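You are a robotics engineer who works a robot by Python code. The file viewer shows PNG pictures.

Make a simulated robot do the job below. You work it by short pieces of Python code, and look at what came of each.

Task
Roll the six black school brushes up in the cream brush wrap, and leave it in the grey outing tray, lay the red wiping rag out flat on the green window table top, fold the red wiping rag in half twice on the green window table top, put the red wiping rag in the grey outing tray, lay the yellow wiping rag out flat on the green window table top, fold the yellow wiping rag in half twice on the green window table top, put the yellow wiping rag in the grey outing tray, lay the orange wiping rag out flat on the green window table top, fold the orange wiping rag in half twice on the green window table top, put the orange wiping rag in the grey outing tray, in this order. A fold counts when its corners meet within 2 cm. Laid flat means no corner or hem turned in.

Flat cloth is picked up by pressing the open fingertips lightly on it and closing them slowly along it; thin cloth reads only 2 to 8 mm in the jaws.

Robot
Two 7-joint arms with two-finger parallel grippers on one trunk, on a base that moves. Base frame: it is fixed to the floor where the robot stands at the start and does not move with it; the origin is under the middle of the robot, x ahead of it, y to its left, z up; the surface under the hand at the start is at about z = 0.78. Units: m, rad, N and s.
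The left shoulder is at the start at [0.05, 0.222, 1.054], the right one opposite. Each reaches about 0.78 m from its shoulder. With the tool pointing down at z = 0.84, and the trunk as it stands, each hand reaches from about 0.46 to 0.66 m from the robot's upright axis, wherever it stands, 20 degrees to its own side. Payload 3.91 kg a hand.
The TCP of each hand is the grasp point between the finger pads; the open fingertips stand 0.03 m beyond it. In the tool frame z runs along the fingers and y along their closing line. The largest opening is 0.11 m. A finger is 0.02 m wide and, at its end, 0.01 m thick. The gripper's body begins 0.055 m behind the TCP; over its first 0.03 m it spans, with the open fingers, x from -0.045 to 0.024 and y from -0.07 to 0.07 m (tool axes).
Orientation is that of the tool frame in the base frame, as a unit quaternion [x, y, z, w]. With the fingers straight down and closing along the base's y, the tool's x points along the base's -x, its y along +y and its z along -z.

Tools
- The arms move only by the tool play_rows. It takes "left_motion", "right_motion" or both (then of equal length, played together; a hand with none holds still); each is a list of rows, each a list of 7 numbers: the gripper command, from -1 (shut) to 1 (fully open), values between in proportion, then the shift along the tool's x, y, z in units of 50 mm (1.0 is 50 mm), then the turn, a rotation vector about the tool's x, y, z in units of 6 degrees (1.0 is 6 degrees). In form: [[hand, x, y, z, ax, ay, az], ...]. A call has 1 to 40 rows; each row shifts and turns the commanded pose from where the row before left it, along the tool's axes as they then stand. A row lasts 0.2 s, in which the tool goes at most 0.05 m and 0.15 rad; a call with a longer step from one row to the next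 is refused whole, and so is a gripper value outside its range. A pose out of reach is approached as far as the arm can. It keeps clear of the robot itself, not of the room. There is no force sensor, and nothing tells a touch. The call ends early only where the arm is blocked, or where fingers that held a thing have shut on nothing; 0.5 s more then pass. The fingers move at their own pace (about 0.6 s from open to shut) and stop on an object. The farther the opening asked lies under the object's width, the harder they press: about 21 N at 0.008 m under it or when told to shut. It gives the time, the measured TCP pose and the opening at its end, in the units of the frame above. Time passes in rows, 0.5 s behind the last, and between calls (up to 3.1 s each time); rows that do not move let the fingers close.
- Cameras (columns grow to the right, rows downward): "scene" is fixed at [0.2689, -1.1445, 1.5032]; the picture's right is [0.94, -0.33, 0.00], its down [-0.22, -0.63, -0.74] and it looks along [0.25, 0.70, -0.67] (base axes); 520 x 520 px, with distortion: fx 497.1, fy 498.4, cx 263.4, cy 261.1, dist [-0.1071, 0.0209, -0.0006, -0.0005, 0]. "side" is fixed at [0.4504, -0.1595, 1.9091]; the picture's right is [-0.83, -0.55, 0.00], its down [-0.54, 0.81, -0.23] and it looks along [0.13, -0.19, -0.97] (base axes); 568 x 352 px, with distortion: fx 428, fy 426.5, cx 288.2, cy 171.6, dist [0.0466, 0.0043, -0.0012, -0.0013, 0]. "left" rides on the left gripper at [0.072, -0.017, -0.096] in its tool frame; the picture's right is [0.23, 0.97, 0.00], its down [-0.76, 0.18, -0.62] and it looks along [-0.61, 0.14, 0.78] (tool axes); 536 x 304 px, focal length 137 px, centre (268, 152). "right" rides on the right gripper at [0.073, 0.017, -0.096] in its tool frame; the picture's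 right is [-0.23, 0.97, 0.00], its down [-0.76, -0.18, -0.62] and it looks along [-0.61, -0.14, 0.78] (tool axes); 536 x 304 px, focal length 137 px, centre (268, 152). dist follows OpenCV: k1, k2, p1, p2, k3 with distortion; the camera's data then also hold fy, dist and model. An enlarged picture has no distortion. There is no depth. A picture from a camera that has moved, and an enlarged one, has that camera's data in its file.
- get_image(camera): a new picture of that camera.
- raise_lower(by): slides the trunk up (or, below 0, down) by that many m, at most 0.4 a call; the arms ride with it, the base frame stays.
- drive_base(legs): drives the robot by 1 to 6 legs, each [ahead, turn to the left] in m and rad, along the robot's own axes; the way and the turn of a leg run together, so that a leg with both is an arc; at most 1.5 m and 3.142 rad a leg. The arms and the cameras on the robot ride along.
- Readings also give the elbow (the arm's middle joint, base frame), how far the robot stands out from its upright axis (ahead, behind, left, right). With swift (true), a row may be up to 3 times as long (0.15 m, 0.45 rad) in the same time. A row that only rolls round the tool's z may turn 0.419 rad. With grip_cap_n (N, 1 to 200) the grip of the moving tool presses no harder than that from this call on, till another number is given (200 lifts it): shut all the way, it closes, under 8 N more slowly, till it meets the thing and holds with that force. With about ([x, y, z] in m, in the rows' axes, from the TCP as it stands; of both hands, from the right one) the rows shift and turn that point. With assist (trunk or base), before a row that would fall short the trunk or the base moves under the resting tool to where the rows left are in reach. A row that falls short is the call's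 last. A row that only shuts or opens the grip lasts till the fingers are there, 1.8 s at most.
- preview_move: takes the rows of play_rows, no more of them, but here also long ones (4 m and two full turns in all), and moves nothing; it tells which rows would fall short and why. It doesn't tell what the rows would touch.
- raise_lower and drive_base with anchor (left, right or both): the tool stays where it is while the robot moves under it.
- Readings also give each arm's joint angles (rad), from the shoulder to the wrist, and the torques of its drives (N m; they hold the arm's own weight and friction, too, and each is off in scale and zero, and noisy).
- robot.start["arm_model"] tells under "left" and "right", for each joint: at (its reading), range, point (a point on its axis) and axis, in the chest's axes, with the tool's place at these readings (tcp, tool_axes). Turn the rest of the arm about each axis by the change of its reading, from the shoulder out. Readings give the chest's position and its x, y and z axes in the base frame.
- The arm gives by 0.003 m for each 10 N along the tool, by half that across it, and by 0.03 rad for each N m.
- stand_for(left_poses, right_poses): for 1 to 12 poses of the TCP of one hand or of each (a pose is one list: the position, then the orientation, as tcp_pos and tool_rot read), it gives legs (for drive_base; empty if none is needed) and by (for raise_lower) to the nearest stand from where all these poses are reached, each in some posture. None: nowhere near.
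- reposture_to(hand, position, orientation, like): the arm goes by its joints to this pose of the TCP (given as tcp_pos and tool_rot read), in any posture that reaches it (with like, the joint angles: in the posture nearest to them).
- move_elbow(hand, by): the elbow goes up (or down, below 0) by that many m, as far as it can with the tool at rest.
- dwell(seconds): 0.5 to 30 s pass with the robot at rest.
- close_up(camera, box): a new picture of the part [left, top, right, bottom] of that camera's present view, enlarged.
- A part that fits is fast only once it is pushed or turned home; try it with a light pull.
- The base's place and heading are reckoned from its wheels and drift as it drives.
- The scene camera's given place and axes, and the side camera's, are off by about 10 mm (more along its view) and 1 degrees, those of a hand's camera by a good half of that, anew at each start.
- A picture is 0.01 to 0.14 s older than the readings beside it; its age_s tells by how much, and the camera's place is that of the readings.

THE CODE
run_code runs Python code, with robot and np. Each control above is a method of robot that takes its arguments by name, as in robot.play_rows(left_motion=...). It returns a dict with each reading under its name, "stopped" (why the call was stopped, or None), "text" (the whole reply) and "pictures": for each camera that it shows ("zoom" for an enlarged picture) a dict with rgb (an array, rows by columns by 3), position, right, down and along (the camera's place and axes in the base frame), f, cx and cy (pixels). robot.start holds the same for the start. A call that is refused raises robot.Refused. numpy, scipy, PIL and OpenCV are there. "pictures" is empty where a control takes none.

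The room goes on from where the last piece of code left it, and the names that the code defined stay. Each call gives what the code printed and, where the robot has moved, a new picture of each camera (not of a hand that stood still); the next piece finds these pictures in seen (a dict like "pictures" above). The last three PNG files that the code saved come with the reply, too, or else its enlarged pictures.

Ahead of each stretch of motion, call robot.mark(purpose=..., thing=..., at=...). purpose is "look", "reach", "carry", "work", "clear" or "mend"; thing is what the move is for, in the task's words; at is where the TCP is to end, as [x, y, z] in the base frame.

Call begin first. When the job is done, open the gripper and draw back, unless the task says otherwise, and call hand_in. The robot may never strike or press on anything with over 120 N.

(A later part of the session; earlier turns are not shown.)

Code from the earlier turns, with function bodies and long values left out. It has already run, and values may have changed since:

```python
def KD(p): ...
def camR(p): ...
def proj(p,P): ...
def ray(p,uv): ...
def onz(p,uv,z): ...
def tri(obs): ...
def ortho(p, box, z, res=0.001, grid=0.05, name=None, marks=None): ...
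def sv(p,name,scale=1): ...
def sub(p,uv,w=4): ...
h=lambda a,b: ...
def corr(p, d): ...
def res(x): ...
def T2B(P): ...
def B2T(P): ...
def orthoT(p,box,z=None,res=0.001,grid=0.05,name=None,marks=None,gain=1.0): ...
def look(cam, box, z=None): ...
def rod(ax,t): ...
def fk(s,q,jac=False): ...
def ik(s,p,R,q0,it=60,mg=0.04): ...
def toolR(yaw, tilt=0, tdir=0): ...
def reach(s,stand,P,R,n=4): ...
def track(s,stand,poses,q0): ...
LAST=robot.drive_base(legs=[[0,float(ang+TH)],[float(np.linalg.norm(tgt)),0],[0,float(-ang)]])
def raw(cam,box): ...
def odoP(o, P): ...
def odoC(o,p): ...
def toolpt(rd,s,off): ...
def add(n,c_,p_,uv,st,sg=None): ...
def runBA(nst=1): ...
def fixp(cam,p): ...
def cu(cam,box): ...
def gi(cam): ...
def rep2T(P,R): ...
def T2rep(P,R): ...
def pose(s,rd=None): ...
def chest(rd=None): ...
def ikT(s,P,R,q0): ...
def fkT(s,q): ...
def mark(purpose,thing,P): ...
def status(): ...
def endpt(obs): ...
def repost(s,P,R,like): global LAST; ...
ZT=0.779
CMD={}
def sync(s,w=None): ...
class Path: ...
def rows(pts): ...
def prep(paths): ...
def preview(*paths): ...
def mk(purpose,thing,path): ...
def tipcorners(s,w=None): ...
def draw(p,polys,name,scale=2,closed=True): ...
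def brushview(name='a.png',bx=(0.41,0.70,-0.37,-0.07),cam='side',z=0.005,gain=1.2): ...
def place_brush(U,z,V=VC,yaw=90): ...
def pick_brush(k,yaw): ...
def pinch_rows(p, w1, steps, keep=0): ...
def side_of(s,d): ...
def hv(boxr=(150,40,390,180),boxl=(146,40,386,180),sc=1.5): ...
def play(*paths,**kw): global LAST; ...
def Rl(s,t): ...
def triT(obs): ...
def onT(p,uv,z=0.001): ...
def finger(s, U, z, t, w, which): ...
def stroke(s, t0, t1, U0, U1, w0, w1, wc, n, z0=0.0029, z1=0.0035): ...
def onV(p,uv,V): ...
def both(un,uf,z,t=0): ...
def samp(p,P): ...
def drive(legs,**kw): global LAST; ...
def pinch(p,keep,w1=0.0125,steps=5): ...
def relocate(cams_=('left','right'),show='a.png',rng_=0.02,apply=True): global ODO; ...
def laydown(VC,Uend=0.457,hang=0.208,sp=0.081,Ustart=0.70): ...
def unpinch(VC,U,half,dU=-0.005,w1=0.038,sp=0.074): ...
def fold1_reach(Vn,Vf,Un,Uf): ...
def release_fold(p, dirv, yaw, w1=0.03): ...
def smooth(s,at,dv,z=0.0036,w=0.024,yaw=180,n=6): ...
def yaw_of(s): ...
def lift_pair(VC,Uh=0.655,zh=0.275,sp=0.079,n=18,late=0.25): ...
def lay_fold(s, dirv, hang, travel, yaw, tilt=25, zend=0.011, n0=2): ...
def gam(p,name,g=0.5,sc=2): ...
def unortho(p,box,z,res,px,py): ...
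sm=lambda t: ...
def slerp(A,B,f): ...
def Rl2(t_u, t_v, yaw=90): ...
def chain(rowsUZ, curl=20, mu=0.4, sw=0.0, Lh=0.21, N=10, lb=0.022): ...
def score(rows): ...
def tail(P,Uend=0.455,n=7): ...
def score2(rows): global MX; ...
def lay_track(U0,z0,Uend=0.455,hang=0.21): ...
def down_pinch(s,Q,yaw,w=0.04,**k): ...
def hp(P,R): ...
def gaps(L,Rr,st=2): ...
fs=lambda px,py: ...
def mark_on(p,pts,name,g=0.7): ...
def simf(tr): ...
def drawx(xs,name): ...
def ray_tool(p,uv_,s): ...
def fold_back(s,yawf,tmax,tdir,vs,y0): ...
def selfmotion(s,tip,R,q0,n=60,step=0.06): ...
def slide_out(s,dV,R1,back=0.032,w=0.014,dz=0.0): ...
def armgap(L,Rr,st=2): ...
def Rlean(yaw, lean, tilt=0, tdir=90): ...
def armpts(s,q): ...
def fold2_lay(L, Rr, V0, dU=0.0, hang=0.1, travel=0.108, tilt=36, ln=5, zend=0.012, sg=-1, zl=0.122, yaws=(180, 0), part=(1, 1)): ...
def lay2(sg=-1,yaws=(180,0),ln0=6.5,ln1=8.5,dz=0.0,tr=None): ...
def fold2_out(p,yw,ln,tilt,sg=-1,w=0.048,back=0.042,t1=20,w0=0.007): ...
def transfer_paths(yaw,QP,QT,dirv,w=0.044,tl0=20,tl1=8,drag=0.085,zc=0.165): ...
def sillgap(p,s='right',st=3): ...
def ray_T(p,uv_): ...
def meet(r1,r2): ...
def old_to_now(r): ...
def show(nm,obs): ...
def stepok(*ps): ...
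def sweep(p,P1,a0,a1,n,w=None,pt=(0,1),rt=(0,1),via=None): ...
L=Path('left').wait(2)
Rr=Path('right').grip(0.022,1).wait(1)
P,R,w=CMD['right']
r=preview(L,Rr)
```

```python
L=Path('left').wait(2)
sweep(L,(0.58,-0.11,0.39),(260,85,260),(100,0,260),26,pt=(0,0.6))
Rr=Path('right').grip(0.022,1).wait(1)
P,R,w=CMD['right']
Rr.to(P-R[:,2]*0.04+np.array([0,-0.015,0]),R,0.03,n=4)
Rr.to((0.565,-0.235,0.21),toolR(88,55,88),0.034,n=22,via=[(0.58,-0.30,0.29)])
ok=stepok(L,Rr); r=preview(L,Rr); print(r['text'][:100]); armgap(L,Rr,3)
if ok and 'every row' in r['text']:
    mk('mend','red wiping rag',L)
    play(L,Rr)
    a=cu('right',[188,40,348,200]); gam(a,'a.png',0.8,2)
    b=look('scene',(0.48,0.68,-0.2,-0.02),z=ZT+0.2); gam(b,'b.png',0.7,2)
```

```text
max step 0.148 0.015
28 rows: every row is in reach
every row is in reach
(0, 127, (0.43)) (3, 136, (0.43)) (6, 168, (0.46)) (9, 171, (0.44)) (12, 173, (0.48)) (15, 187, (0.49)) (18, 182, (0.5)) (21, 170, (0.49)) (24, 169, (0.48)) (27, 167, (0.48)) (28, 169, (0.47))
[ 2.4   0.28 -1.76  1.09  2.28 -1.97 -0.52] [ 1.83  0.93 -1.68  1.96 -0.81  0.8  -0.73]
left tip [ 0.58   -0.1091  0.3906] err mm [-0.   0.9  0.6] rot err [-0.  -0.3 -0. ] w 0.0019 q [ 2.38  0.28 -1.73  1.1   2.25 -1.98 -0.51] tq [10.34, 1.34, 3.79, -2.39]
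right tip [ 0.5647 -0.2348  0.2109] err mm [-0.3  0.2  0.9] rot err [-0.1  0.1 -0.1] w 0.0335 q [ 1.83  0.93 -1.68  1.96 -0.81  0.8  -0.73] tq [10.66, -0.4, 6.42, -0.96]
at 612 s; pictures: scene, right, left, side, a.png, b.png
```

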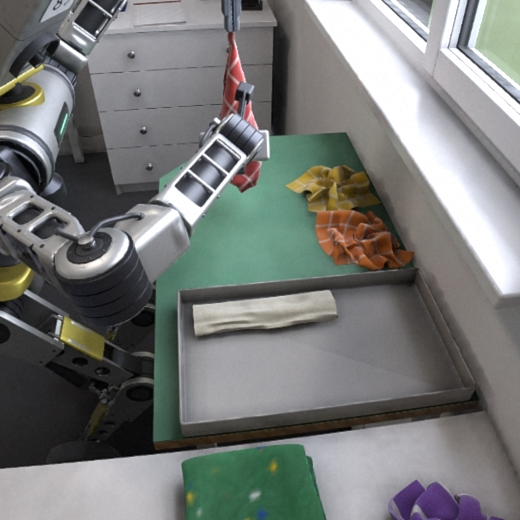

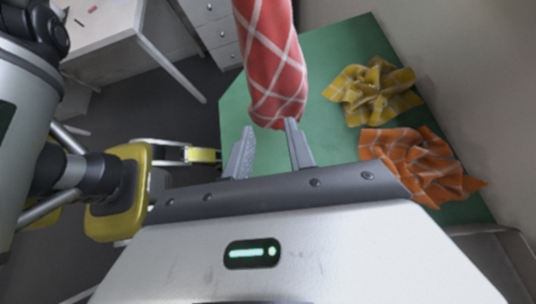

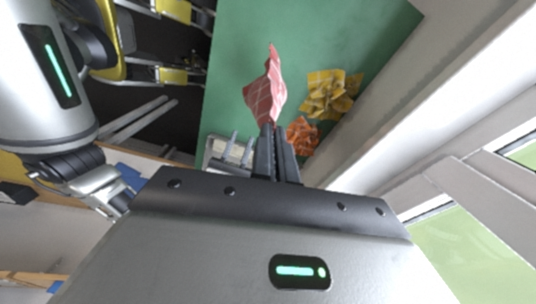

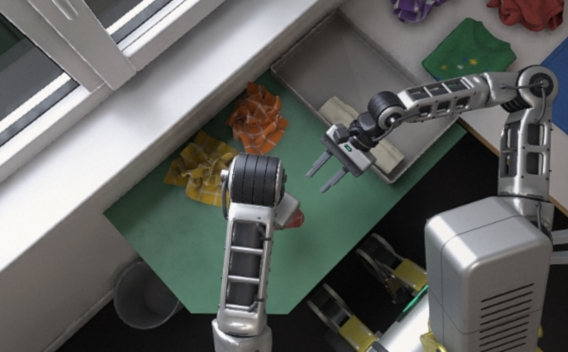

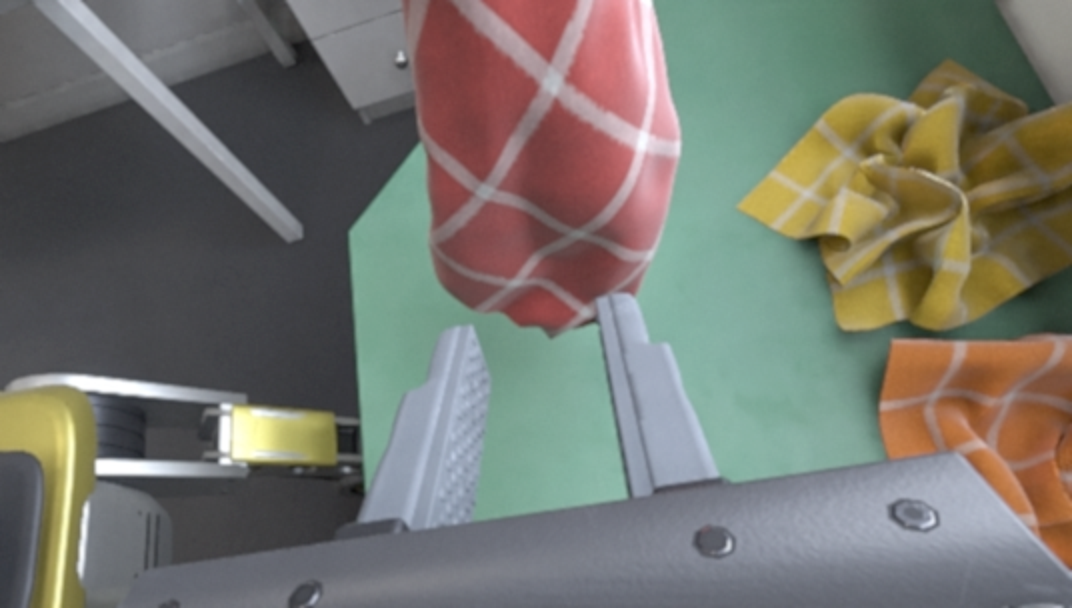

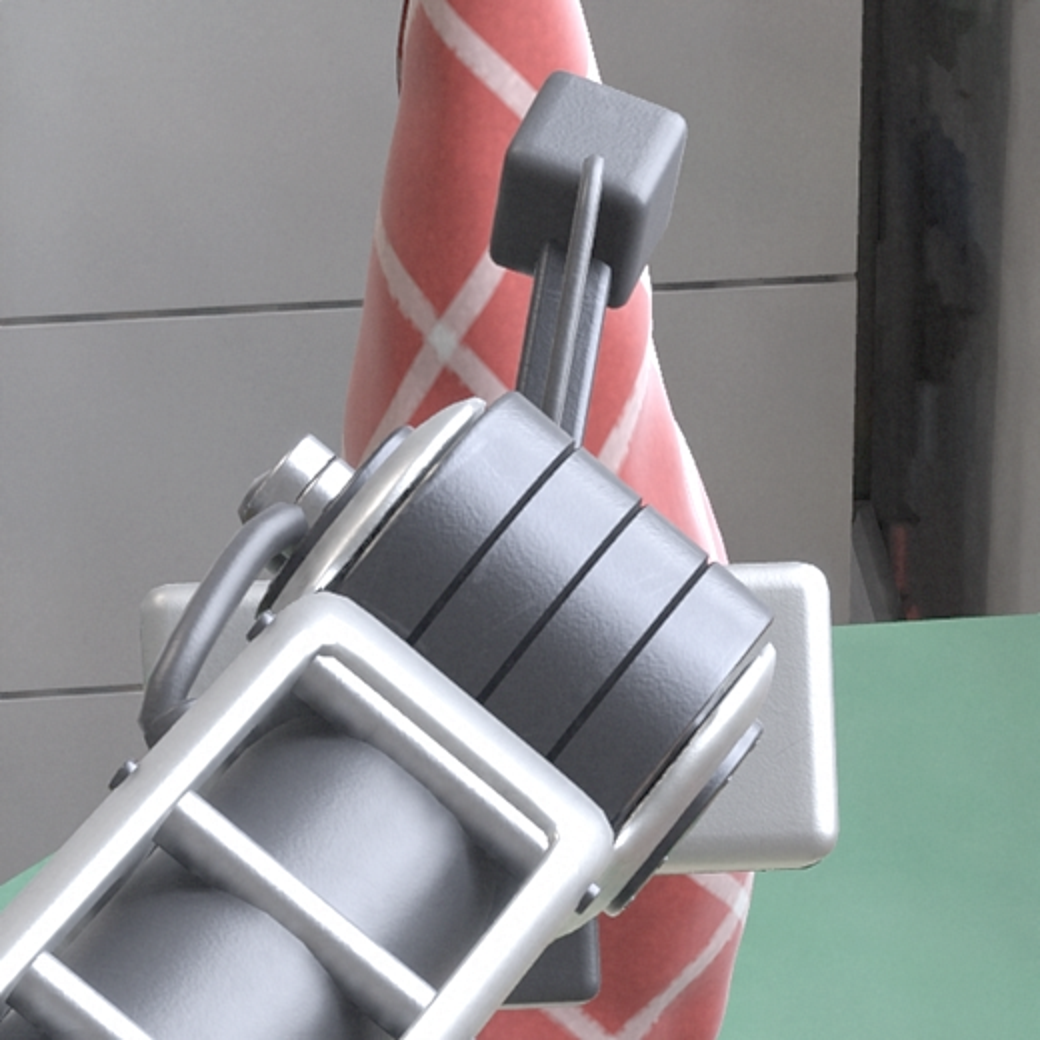

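```python
a=cu('left',[218,35,318,135]); gam(a,'a.png',0.7,2)
b=cu('right',[198,0,338,140]); gam(b,'b.png',0.7,2)
c=cu('scene',[180,10,300,200]); gam(c,'c.png',0.7,2)
```

```text
at 614 s; pictures: a.png, b.png, c.png
```

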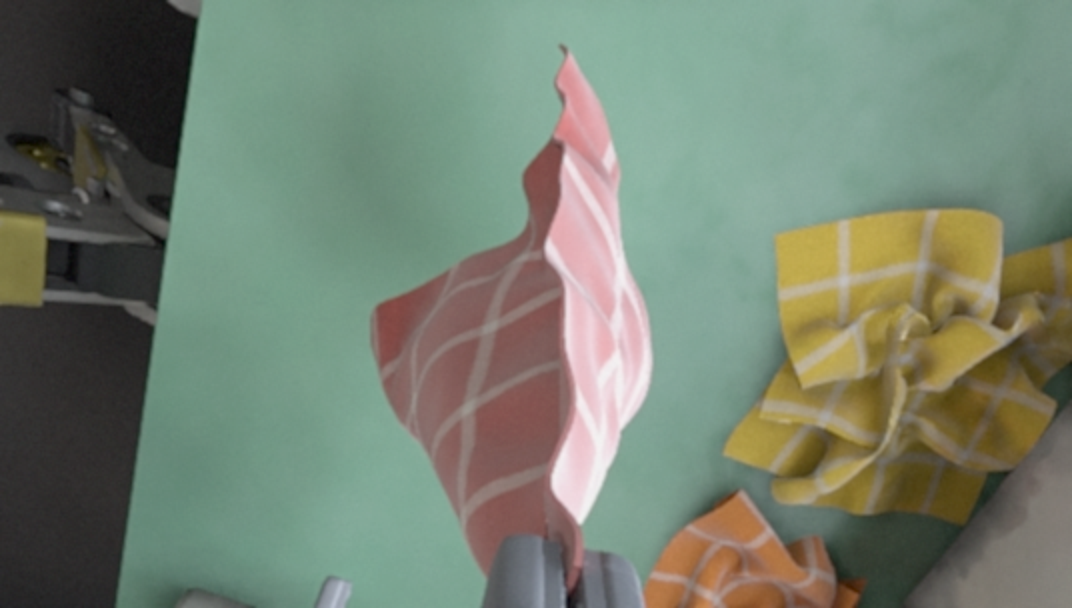

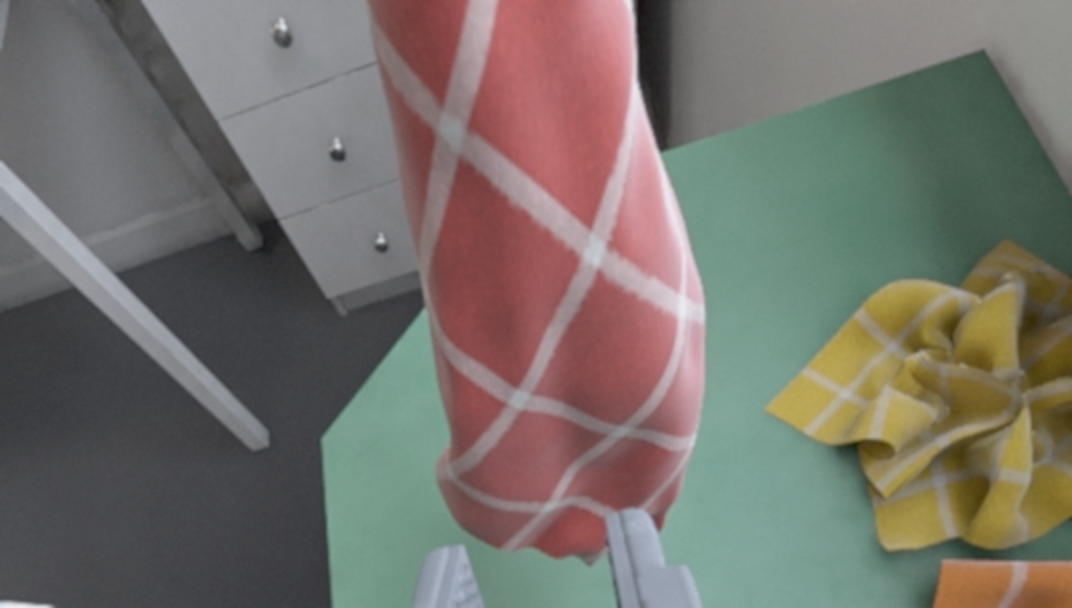

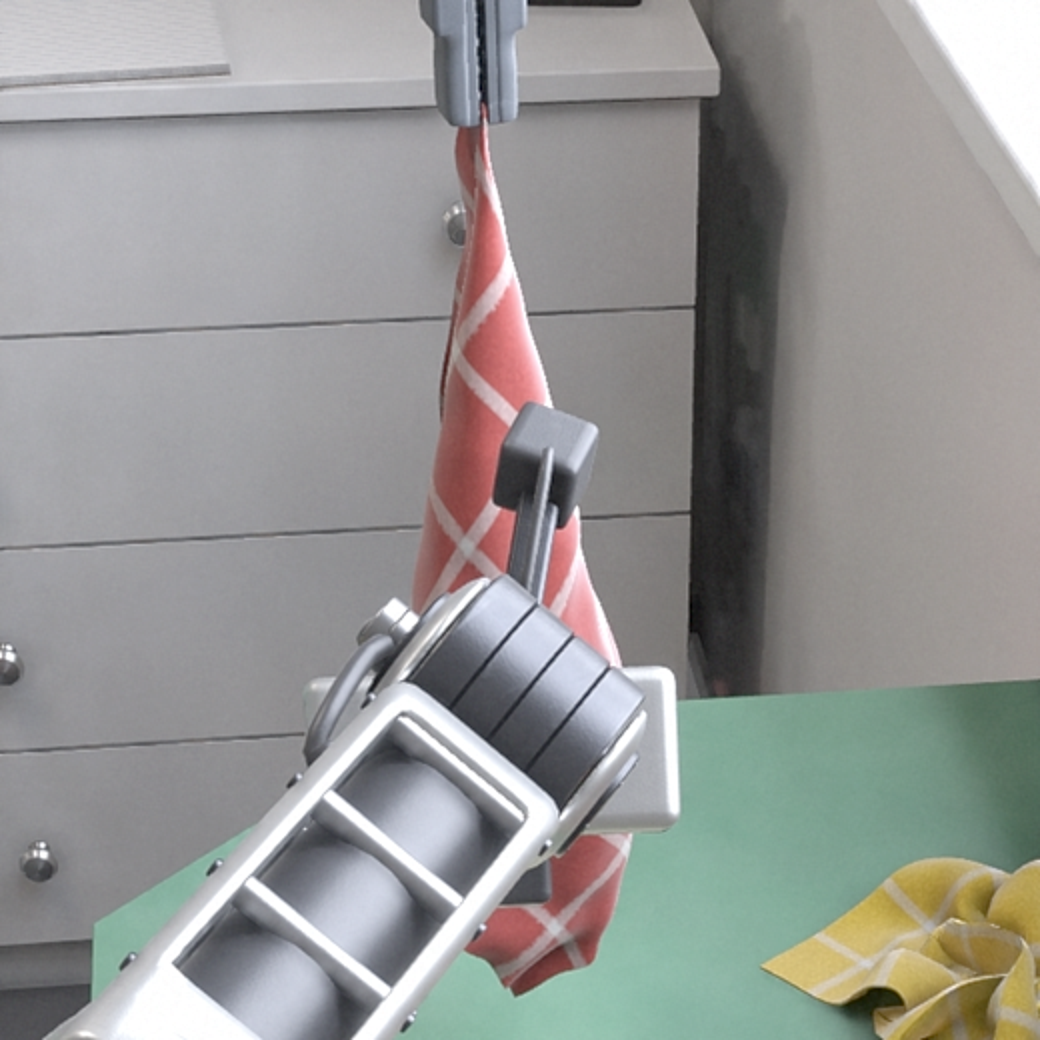

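```python
for z in (0.14,0.15,0.16,0.17,0.18):
    print(z, onT(a,h(375,310),z).round(3), onT(a,h(565,45),z).round(3), onT(a,h(560,140),z).round(3), onT(b,h(440,470),z).round(3))
print(triT([(a,h(375,310)),(b,h(440,470))]))
print(triT([(a,h(385,378)),(b,h(445,470))]))
d=look('side',(0.5,0.62,-0.16,-0.04),z=ZT+0.16); gam(d,'d.png',0.7,2)
a2=cu('left',[235,70,275,110]); gam(a2,'a.png',0.7,2)
b2=cu('right',[228,85,278,135]); gam(b2,'b.png',0.7,2)
```

```text
0.14 [ 0.52  -0.147  0.14 ] [ 0.556 -0.036  0.14 ] [ 0.566 -0.063  0.14 ] [ 0.522 -0.147  0.14 ]
0.15 [ 0.521 -0.144  0.15 ] [ 0.556 -0.037  0.15 ] [ 0.566 -0.062  0.15 ] [ 0.525 -0.154  0.15 ]
0.16 [ 0.521 -0.142  0.16 ] [ 0.556 -0.037  0.16 ] [ 0.565 -0.061  0.16 ] [ 0.528 -0.162  0.16 ]
0.17 [ 0.522 -0.139  0.17 ] [ 0.555 -0.037  0.17 ] [ 0.565 -0.061  0.17 ] [ 0.53  -0.169  0.17 ]
0.18 [ 0.523 -0.136  0.18 ] [ 0.555 -0.037  0.18 ] [ 0.564 -0.06   0.18 ] [ 0.533 -0.177  0.18 ]
(array([ 0.5212, -0.1469,  0.1402]), array([0.0011, 0.0011]))
(array([ 0.5317, -0.1643,  0.1631]), array([0.0013, 0.0013]))
at 614 s; pictures: d.png, a.png, b.png
```

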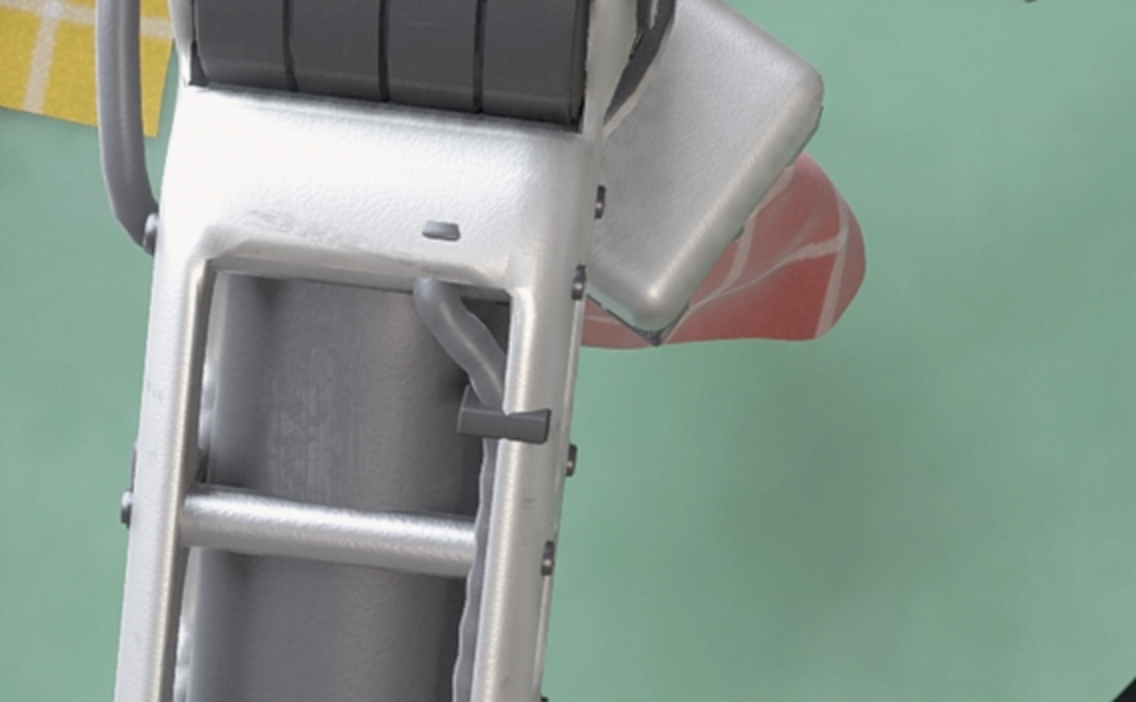

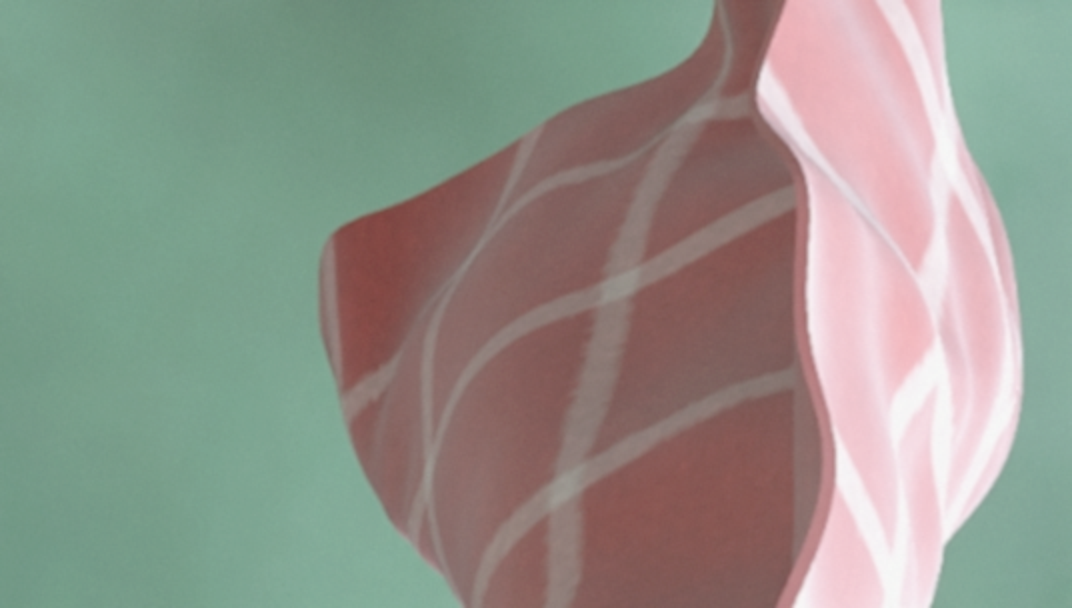

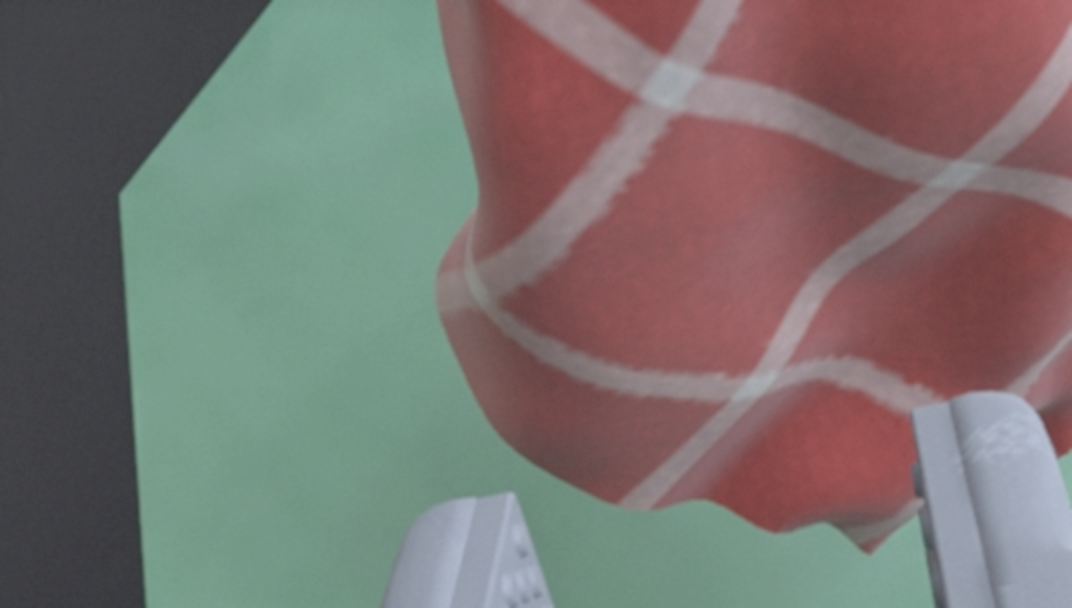

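```python
a3=cu('left',[250,38,294,82]); gam(a3,'a.png',0.7,2)
a4=cu('left',[248,80,292,128]); gam(a4,'b.png',0.7,2)
c=cu('scene',[205,15,265,105]); gam(c,'c.png',0.7,2)
```

```text
at 614 s; pictures: a.png, b.png, c.png
```

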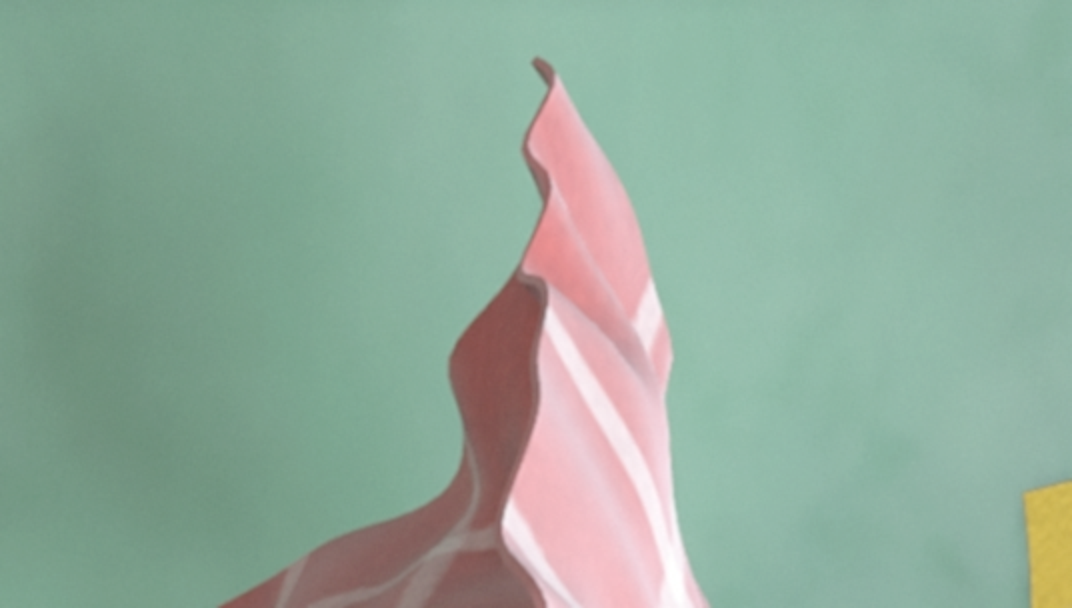

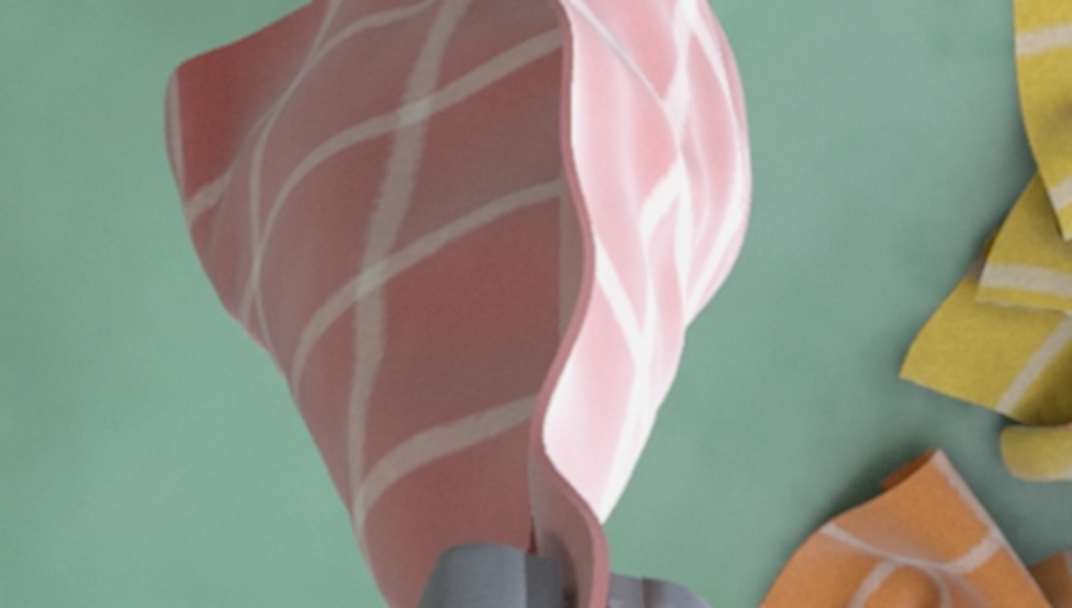

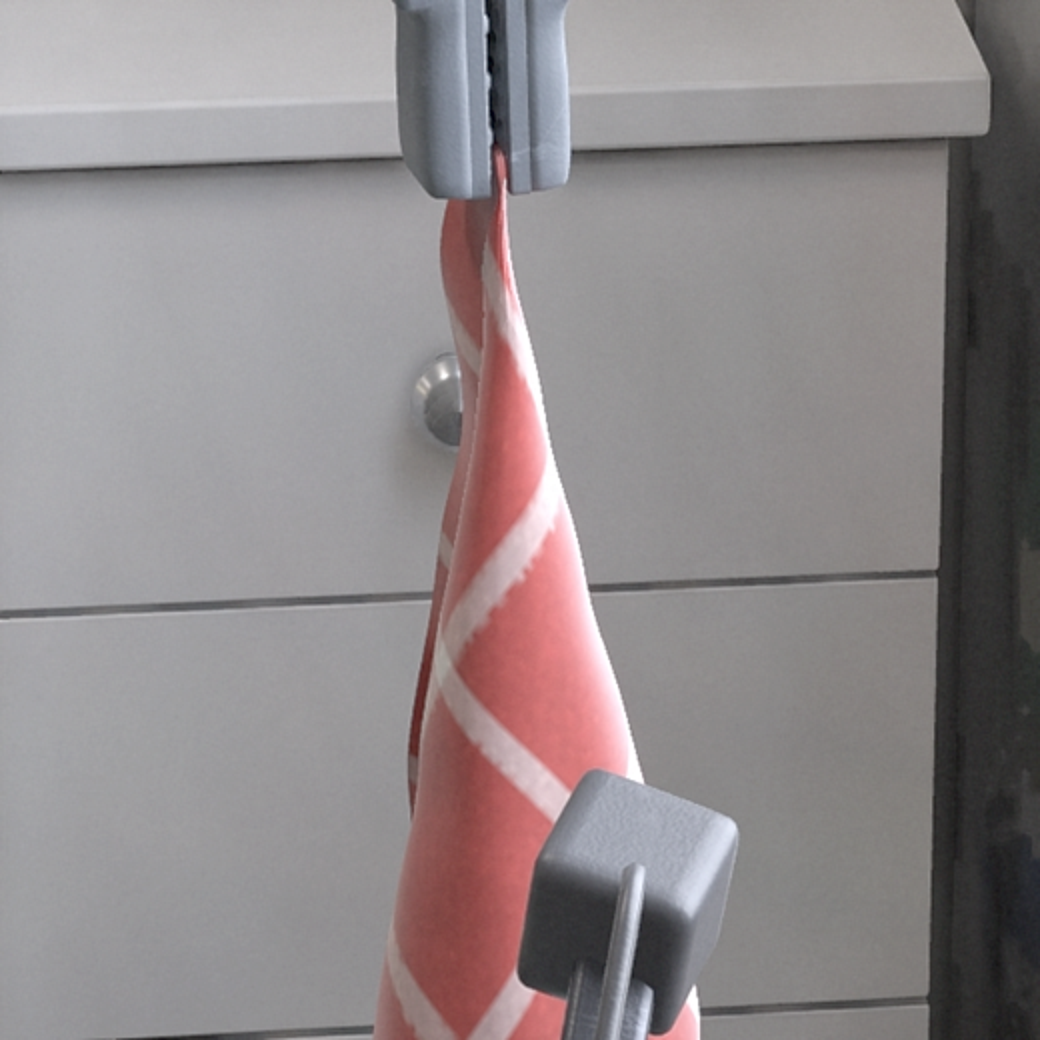

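```python
L=Path('left')
sweep(L,(0.58,-0.08,0.39),(100,0,255),(255,38,255),23)
Rr=Path('right').wait(10).to((0.56,-0.235,0.185),toolR(84,66,84),0.034,n=13)
ok=stepok(L,Rr); r=preview(L,Rr); print(r['text'][:100]); armgap(L,Rr,3)
if ok and 'every row' in r['text']:
    mk('mend','red wiping rag',L)
    play(L,Rr)
    a=cu('right',[198,0,338,160]); gam(a,'a.png',0.8,2)
    b=cu('left',[198,0,338,160]); gam(b,'b.png',0.8,2)
    c=look('side',(0.50,0.66,-0.25,-0.05),z=ZT+0.17); gam(c,'c.png',0.7,2)
```

```text
max step 0.148 0.003
23 rows: every row is in reach
every row is in reach
(0, 169, (0.47)) (3, 174, (0.48)) (6, 179, (0.48)) (9, 189, (0.49)) (12, 209, (0.49)) (15, 232, (0.5)) (18, 260, (0.49)) (21, 286, (0.48)) (23, 293, (0.47))
[ 2.43  0.6  -2.03  1.2   2.82 -1.67  1.97] [ 1.63  1.04 -1.65  2.07 -0.76  0.57 -0.89]
left tip [ 0.5798 -0.0791  0.3901] err mm [-0.2  0.9  0.1] rot err [0.  0.1 0.3] w 0.0019 q [ 2.27  0.65 -1.73  1.21  2.64 -1.72  2.11] tq [10.89, -2.59, 4.31, -2.59]
right tip [ 0.5601 -0.2354  0.1856] err mm [ 0.1 -0.4  0.6] rot err [-0.3 -0.1  0.2] w 0.0335 q [ 1.63  1.04 -1.64  2.06 -0.77  0.57 -0.89] tq [10.44, 0.86, 6.66, 0.9]
at 620 s; pictures: scene, right, left, side, a.png, b.png, c.png
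```

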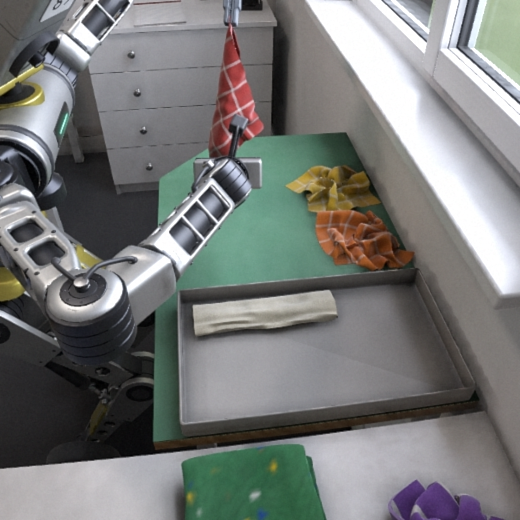

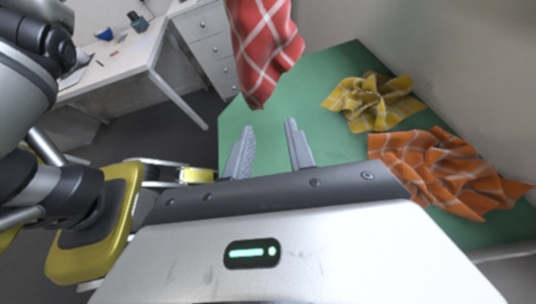

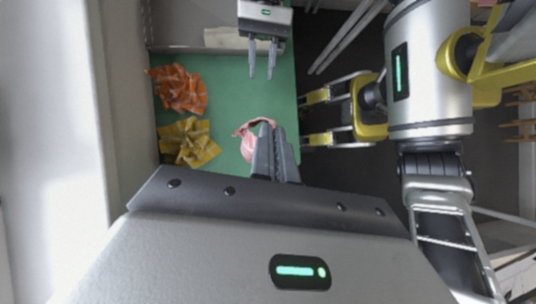

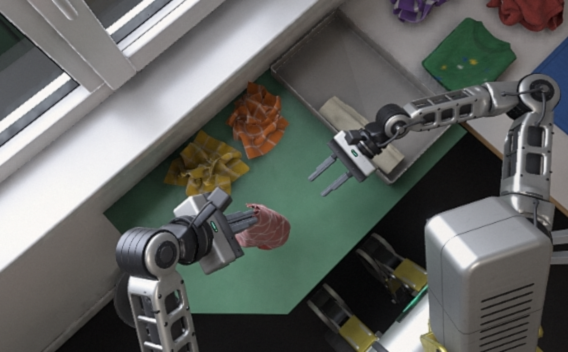

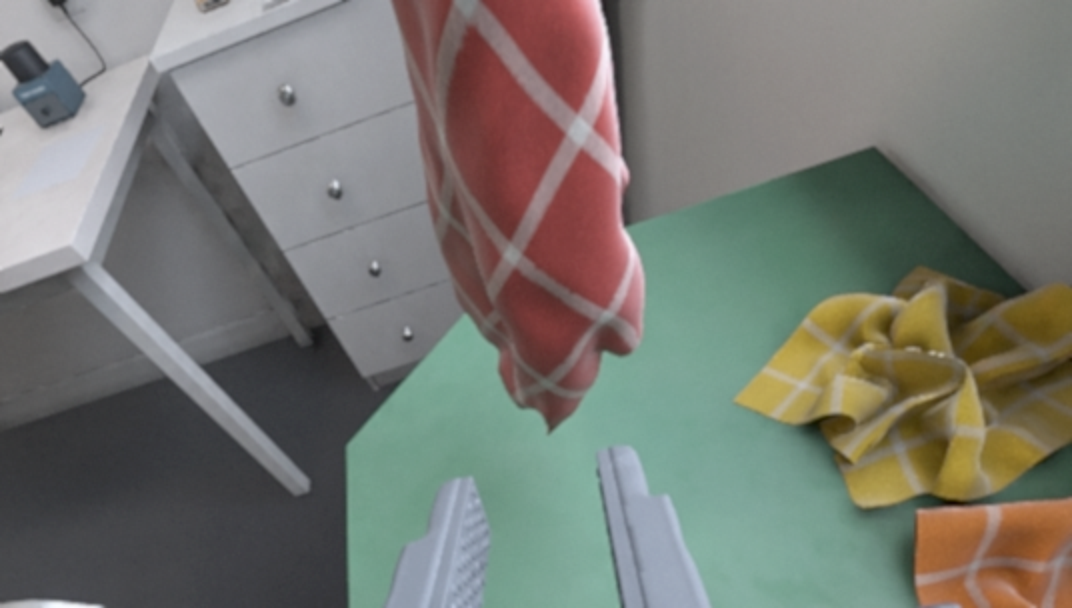

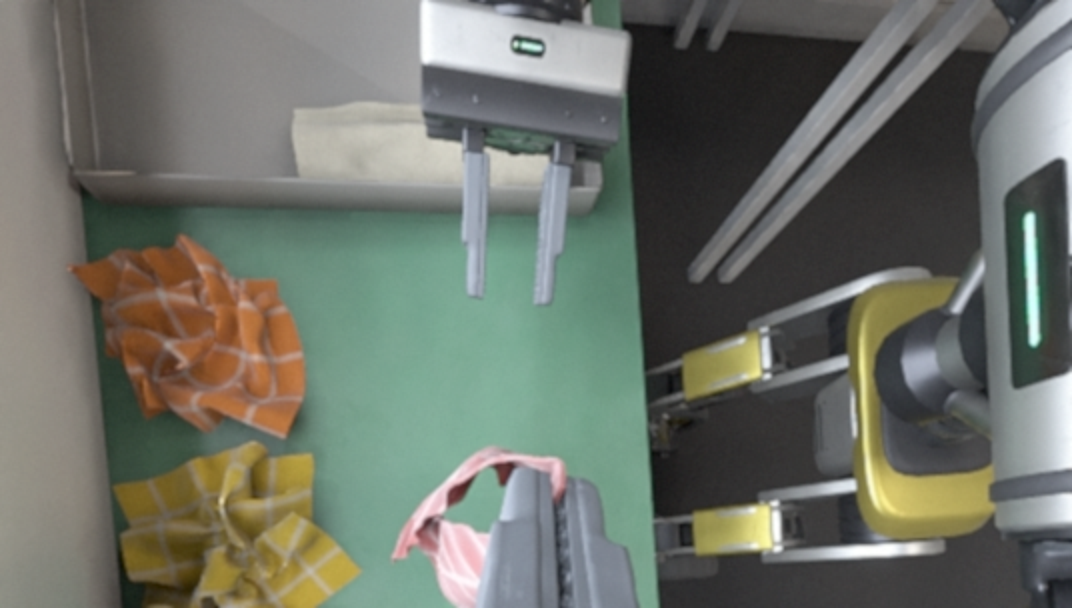

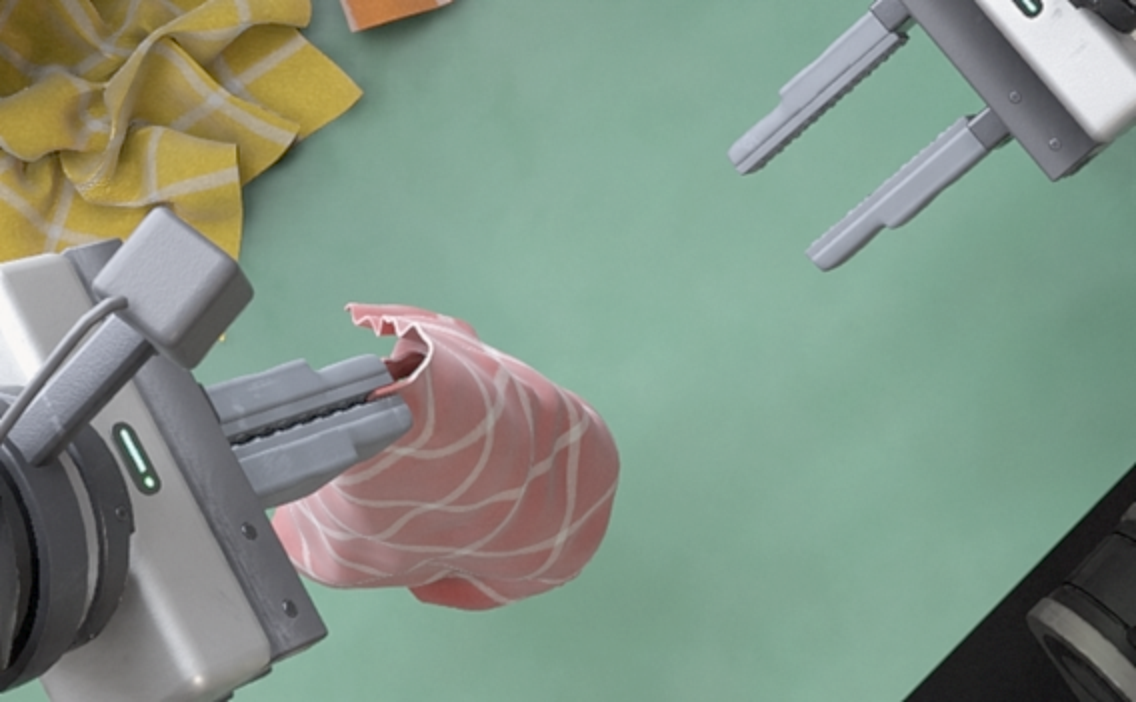

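```python
a=cu('right',[198,0,338,130]); gam(a,'a.png',0.8,2)
b=cu('left',[208,95,308,185]); gam(b,'b.png',0.8,2)
c=look('side',(0.50,0.68,-0.17,0.0),z=ZT+0.17); gam(c,'c.png',0.7,2)
d=cu('scene',[180,10,300,200])
```

```text
at 624 s; pictures: a.png, b.png, c.png
```

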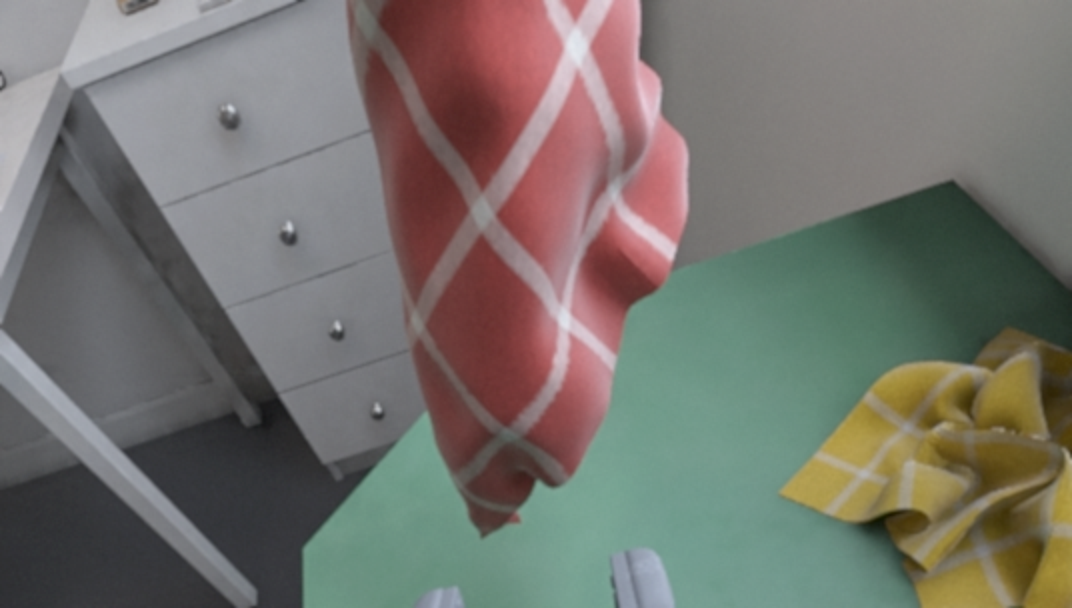

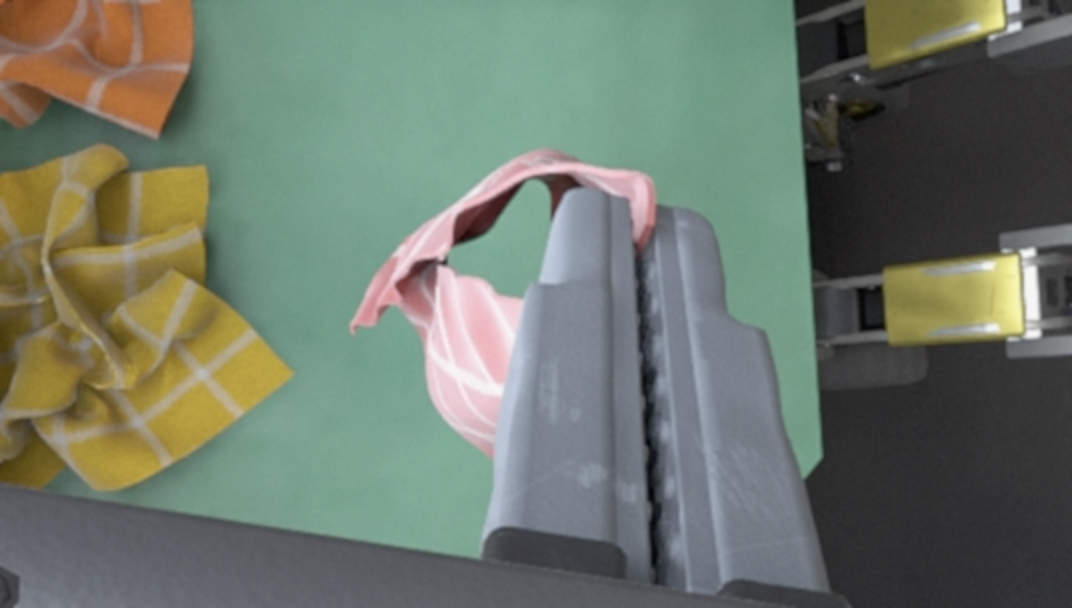

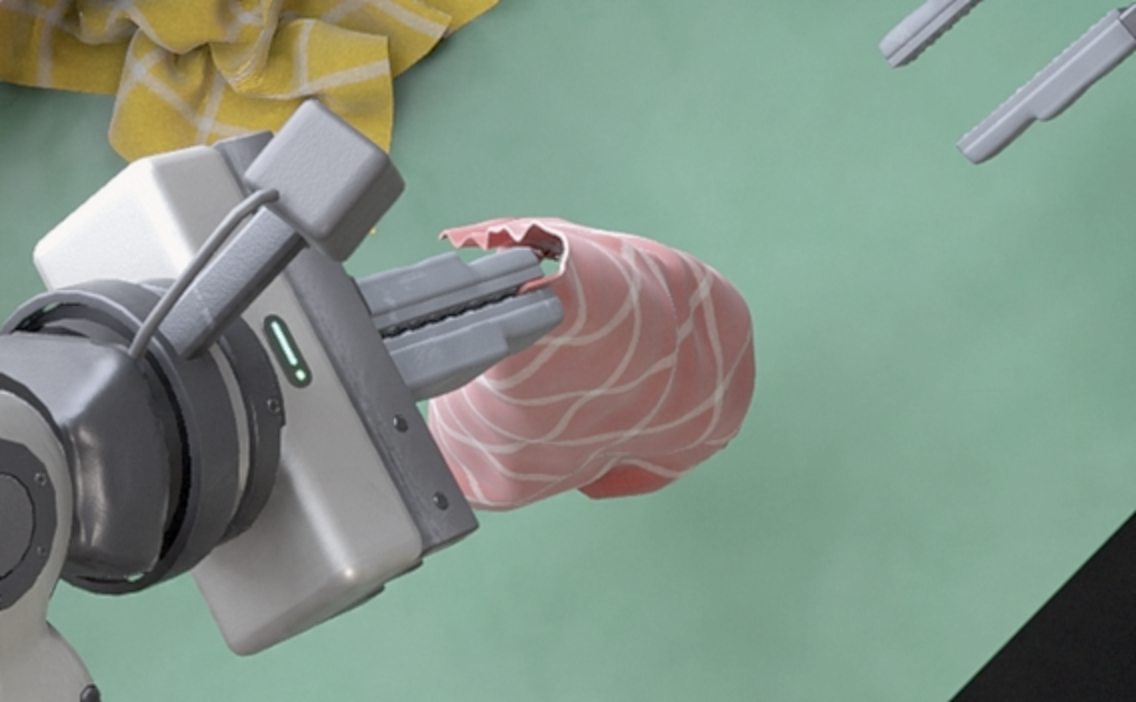

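```python
print(triT([(b,h(352,328)),(c,h(442,235))]))
L=Path('left')
sweep(L,(0.58,-0.09,0.39),(255,38,255),(250,0,255),9)
ok=stepok(L); r=preview(L); print(r['text'][:100]); armgap(L,Path('right'),3)
if ok and 'every row' in r['text']:
    mk('mend','red wiping rag',L)
    play(L)
```

```text
(array([ 0.6486, -0.0783,  0.1652]), array([0.0001, 0.0001]))
max step 0.091 0.004
9 rows: every row is in reach
every row is in reach
(0, 293, (0.47)) (3, 279, (0.48)) (6, 250, (0.52)) (9, 222, (0.51))
[ 2.44  0.32 -1.84  1.13  2.32 -1.94  2.05] [ 1.63  1.04 -1.64  2.07 -0.77  0.57 -0.89]
left tip [ 0.5796 -0.0895  0.3901] err mm [-0.4  0.5  0.1] rot err [ 0.1 -0.1  0.2] w 0.0019 q [ 2.44  0.32 -1.84  1.13  2.31 -1.94  2.05] tq [10.72, 0.55, 3.19, -3.78]
at 626 s; pictures: scene, left, side
```

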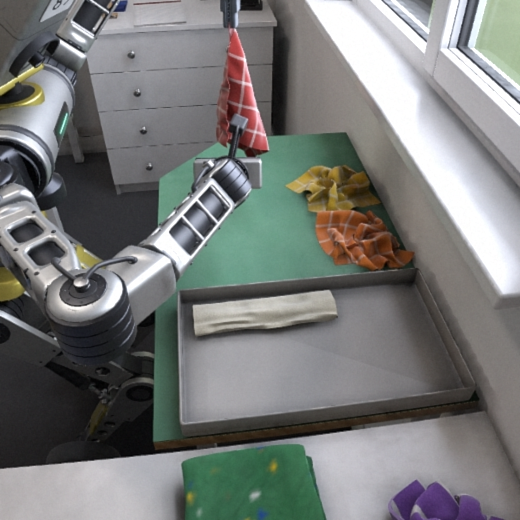

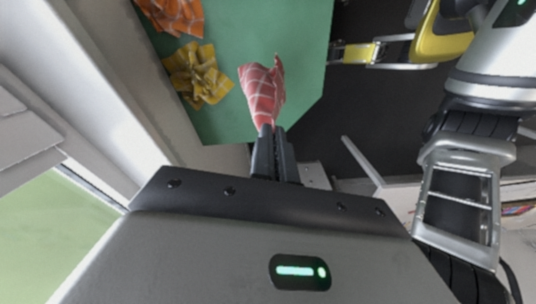

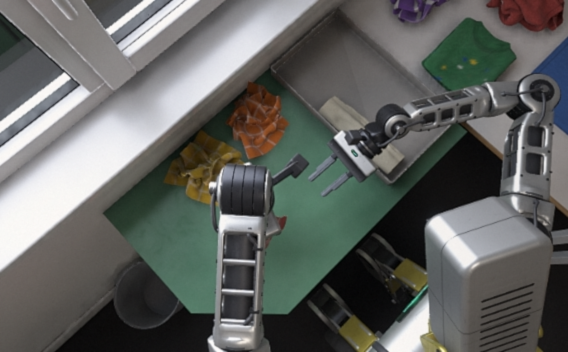

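```python
a=cu('right',[198,0,338,140]); gam(a,'a.png',0.8,2)
b=cu('left',[208,25,328,145]); gam(b,'b.png',0.8,2)
c=look('side',(0.50,0.68,-0.25,-0.05),z=ZT+0.17); gam(c,'c.png',0.7,2)
```

```text
at 628 s; pictures: a.png, b.png, c.png
```

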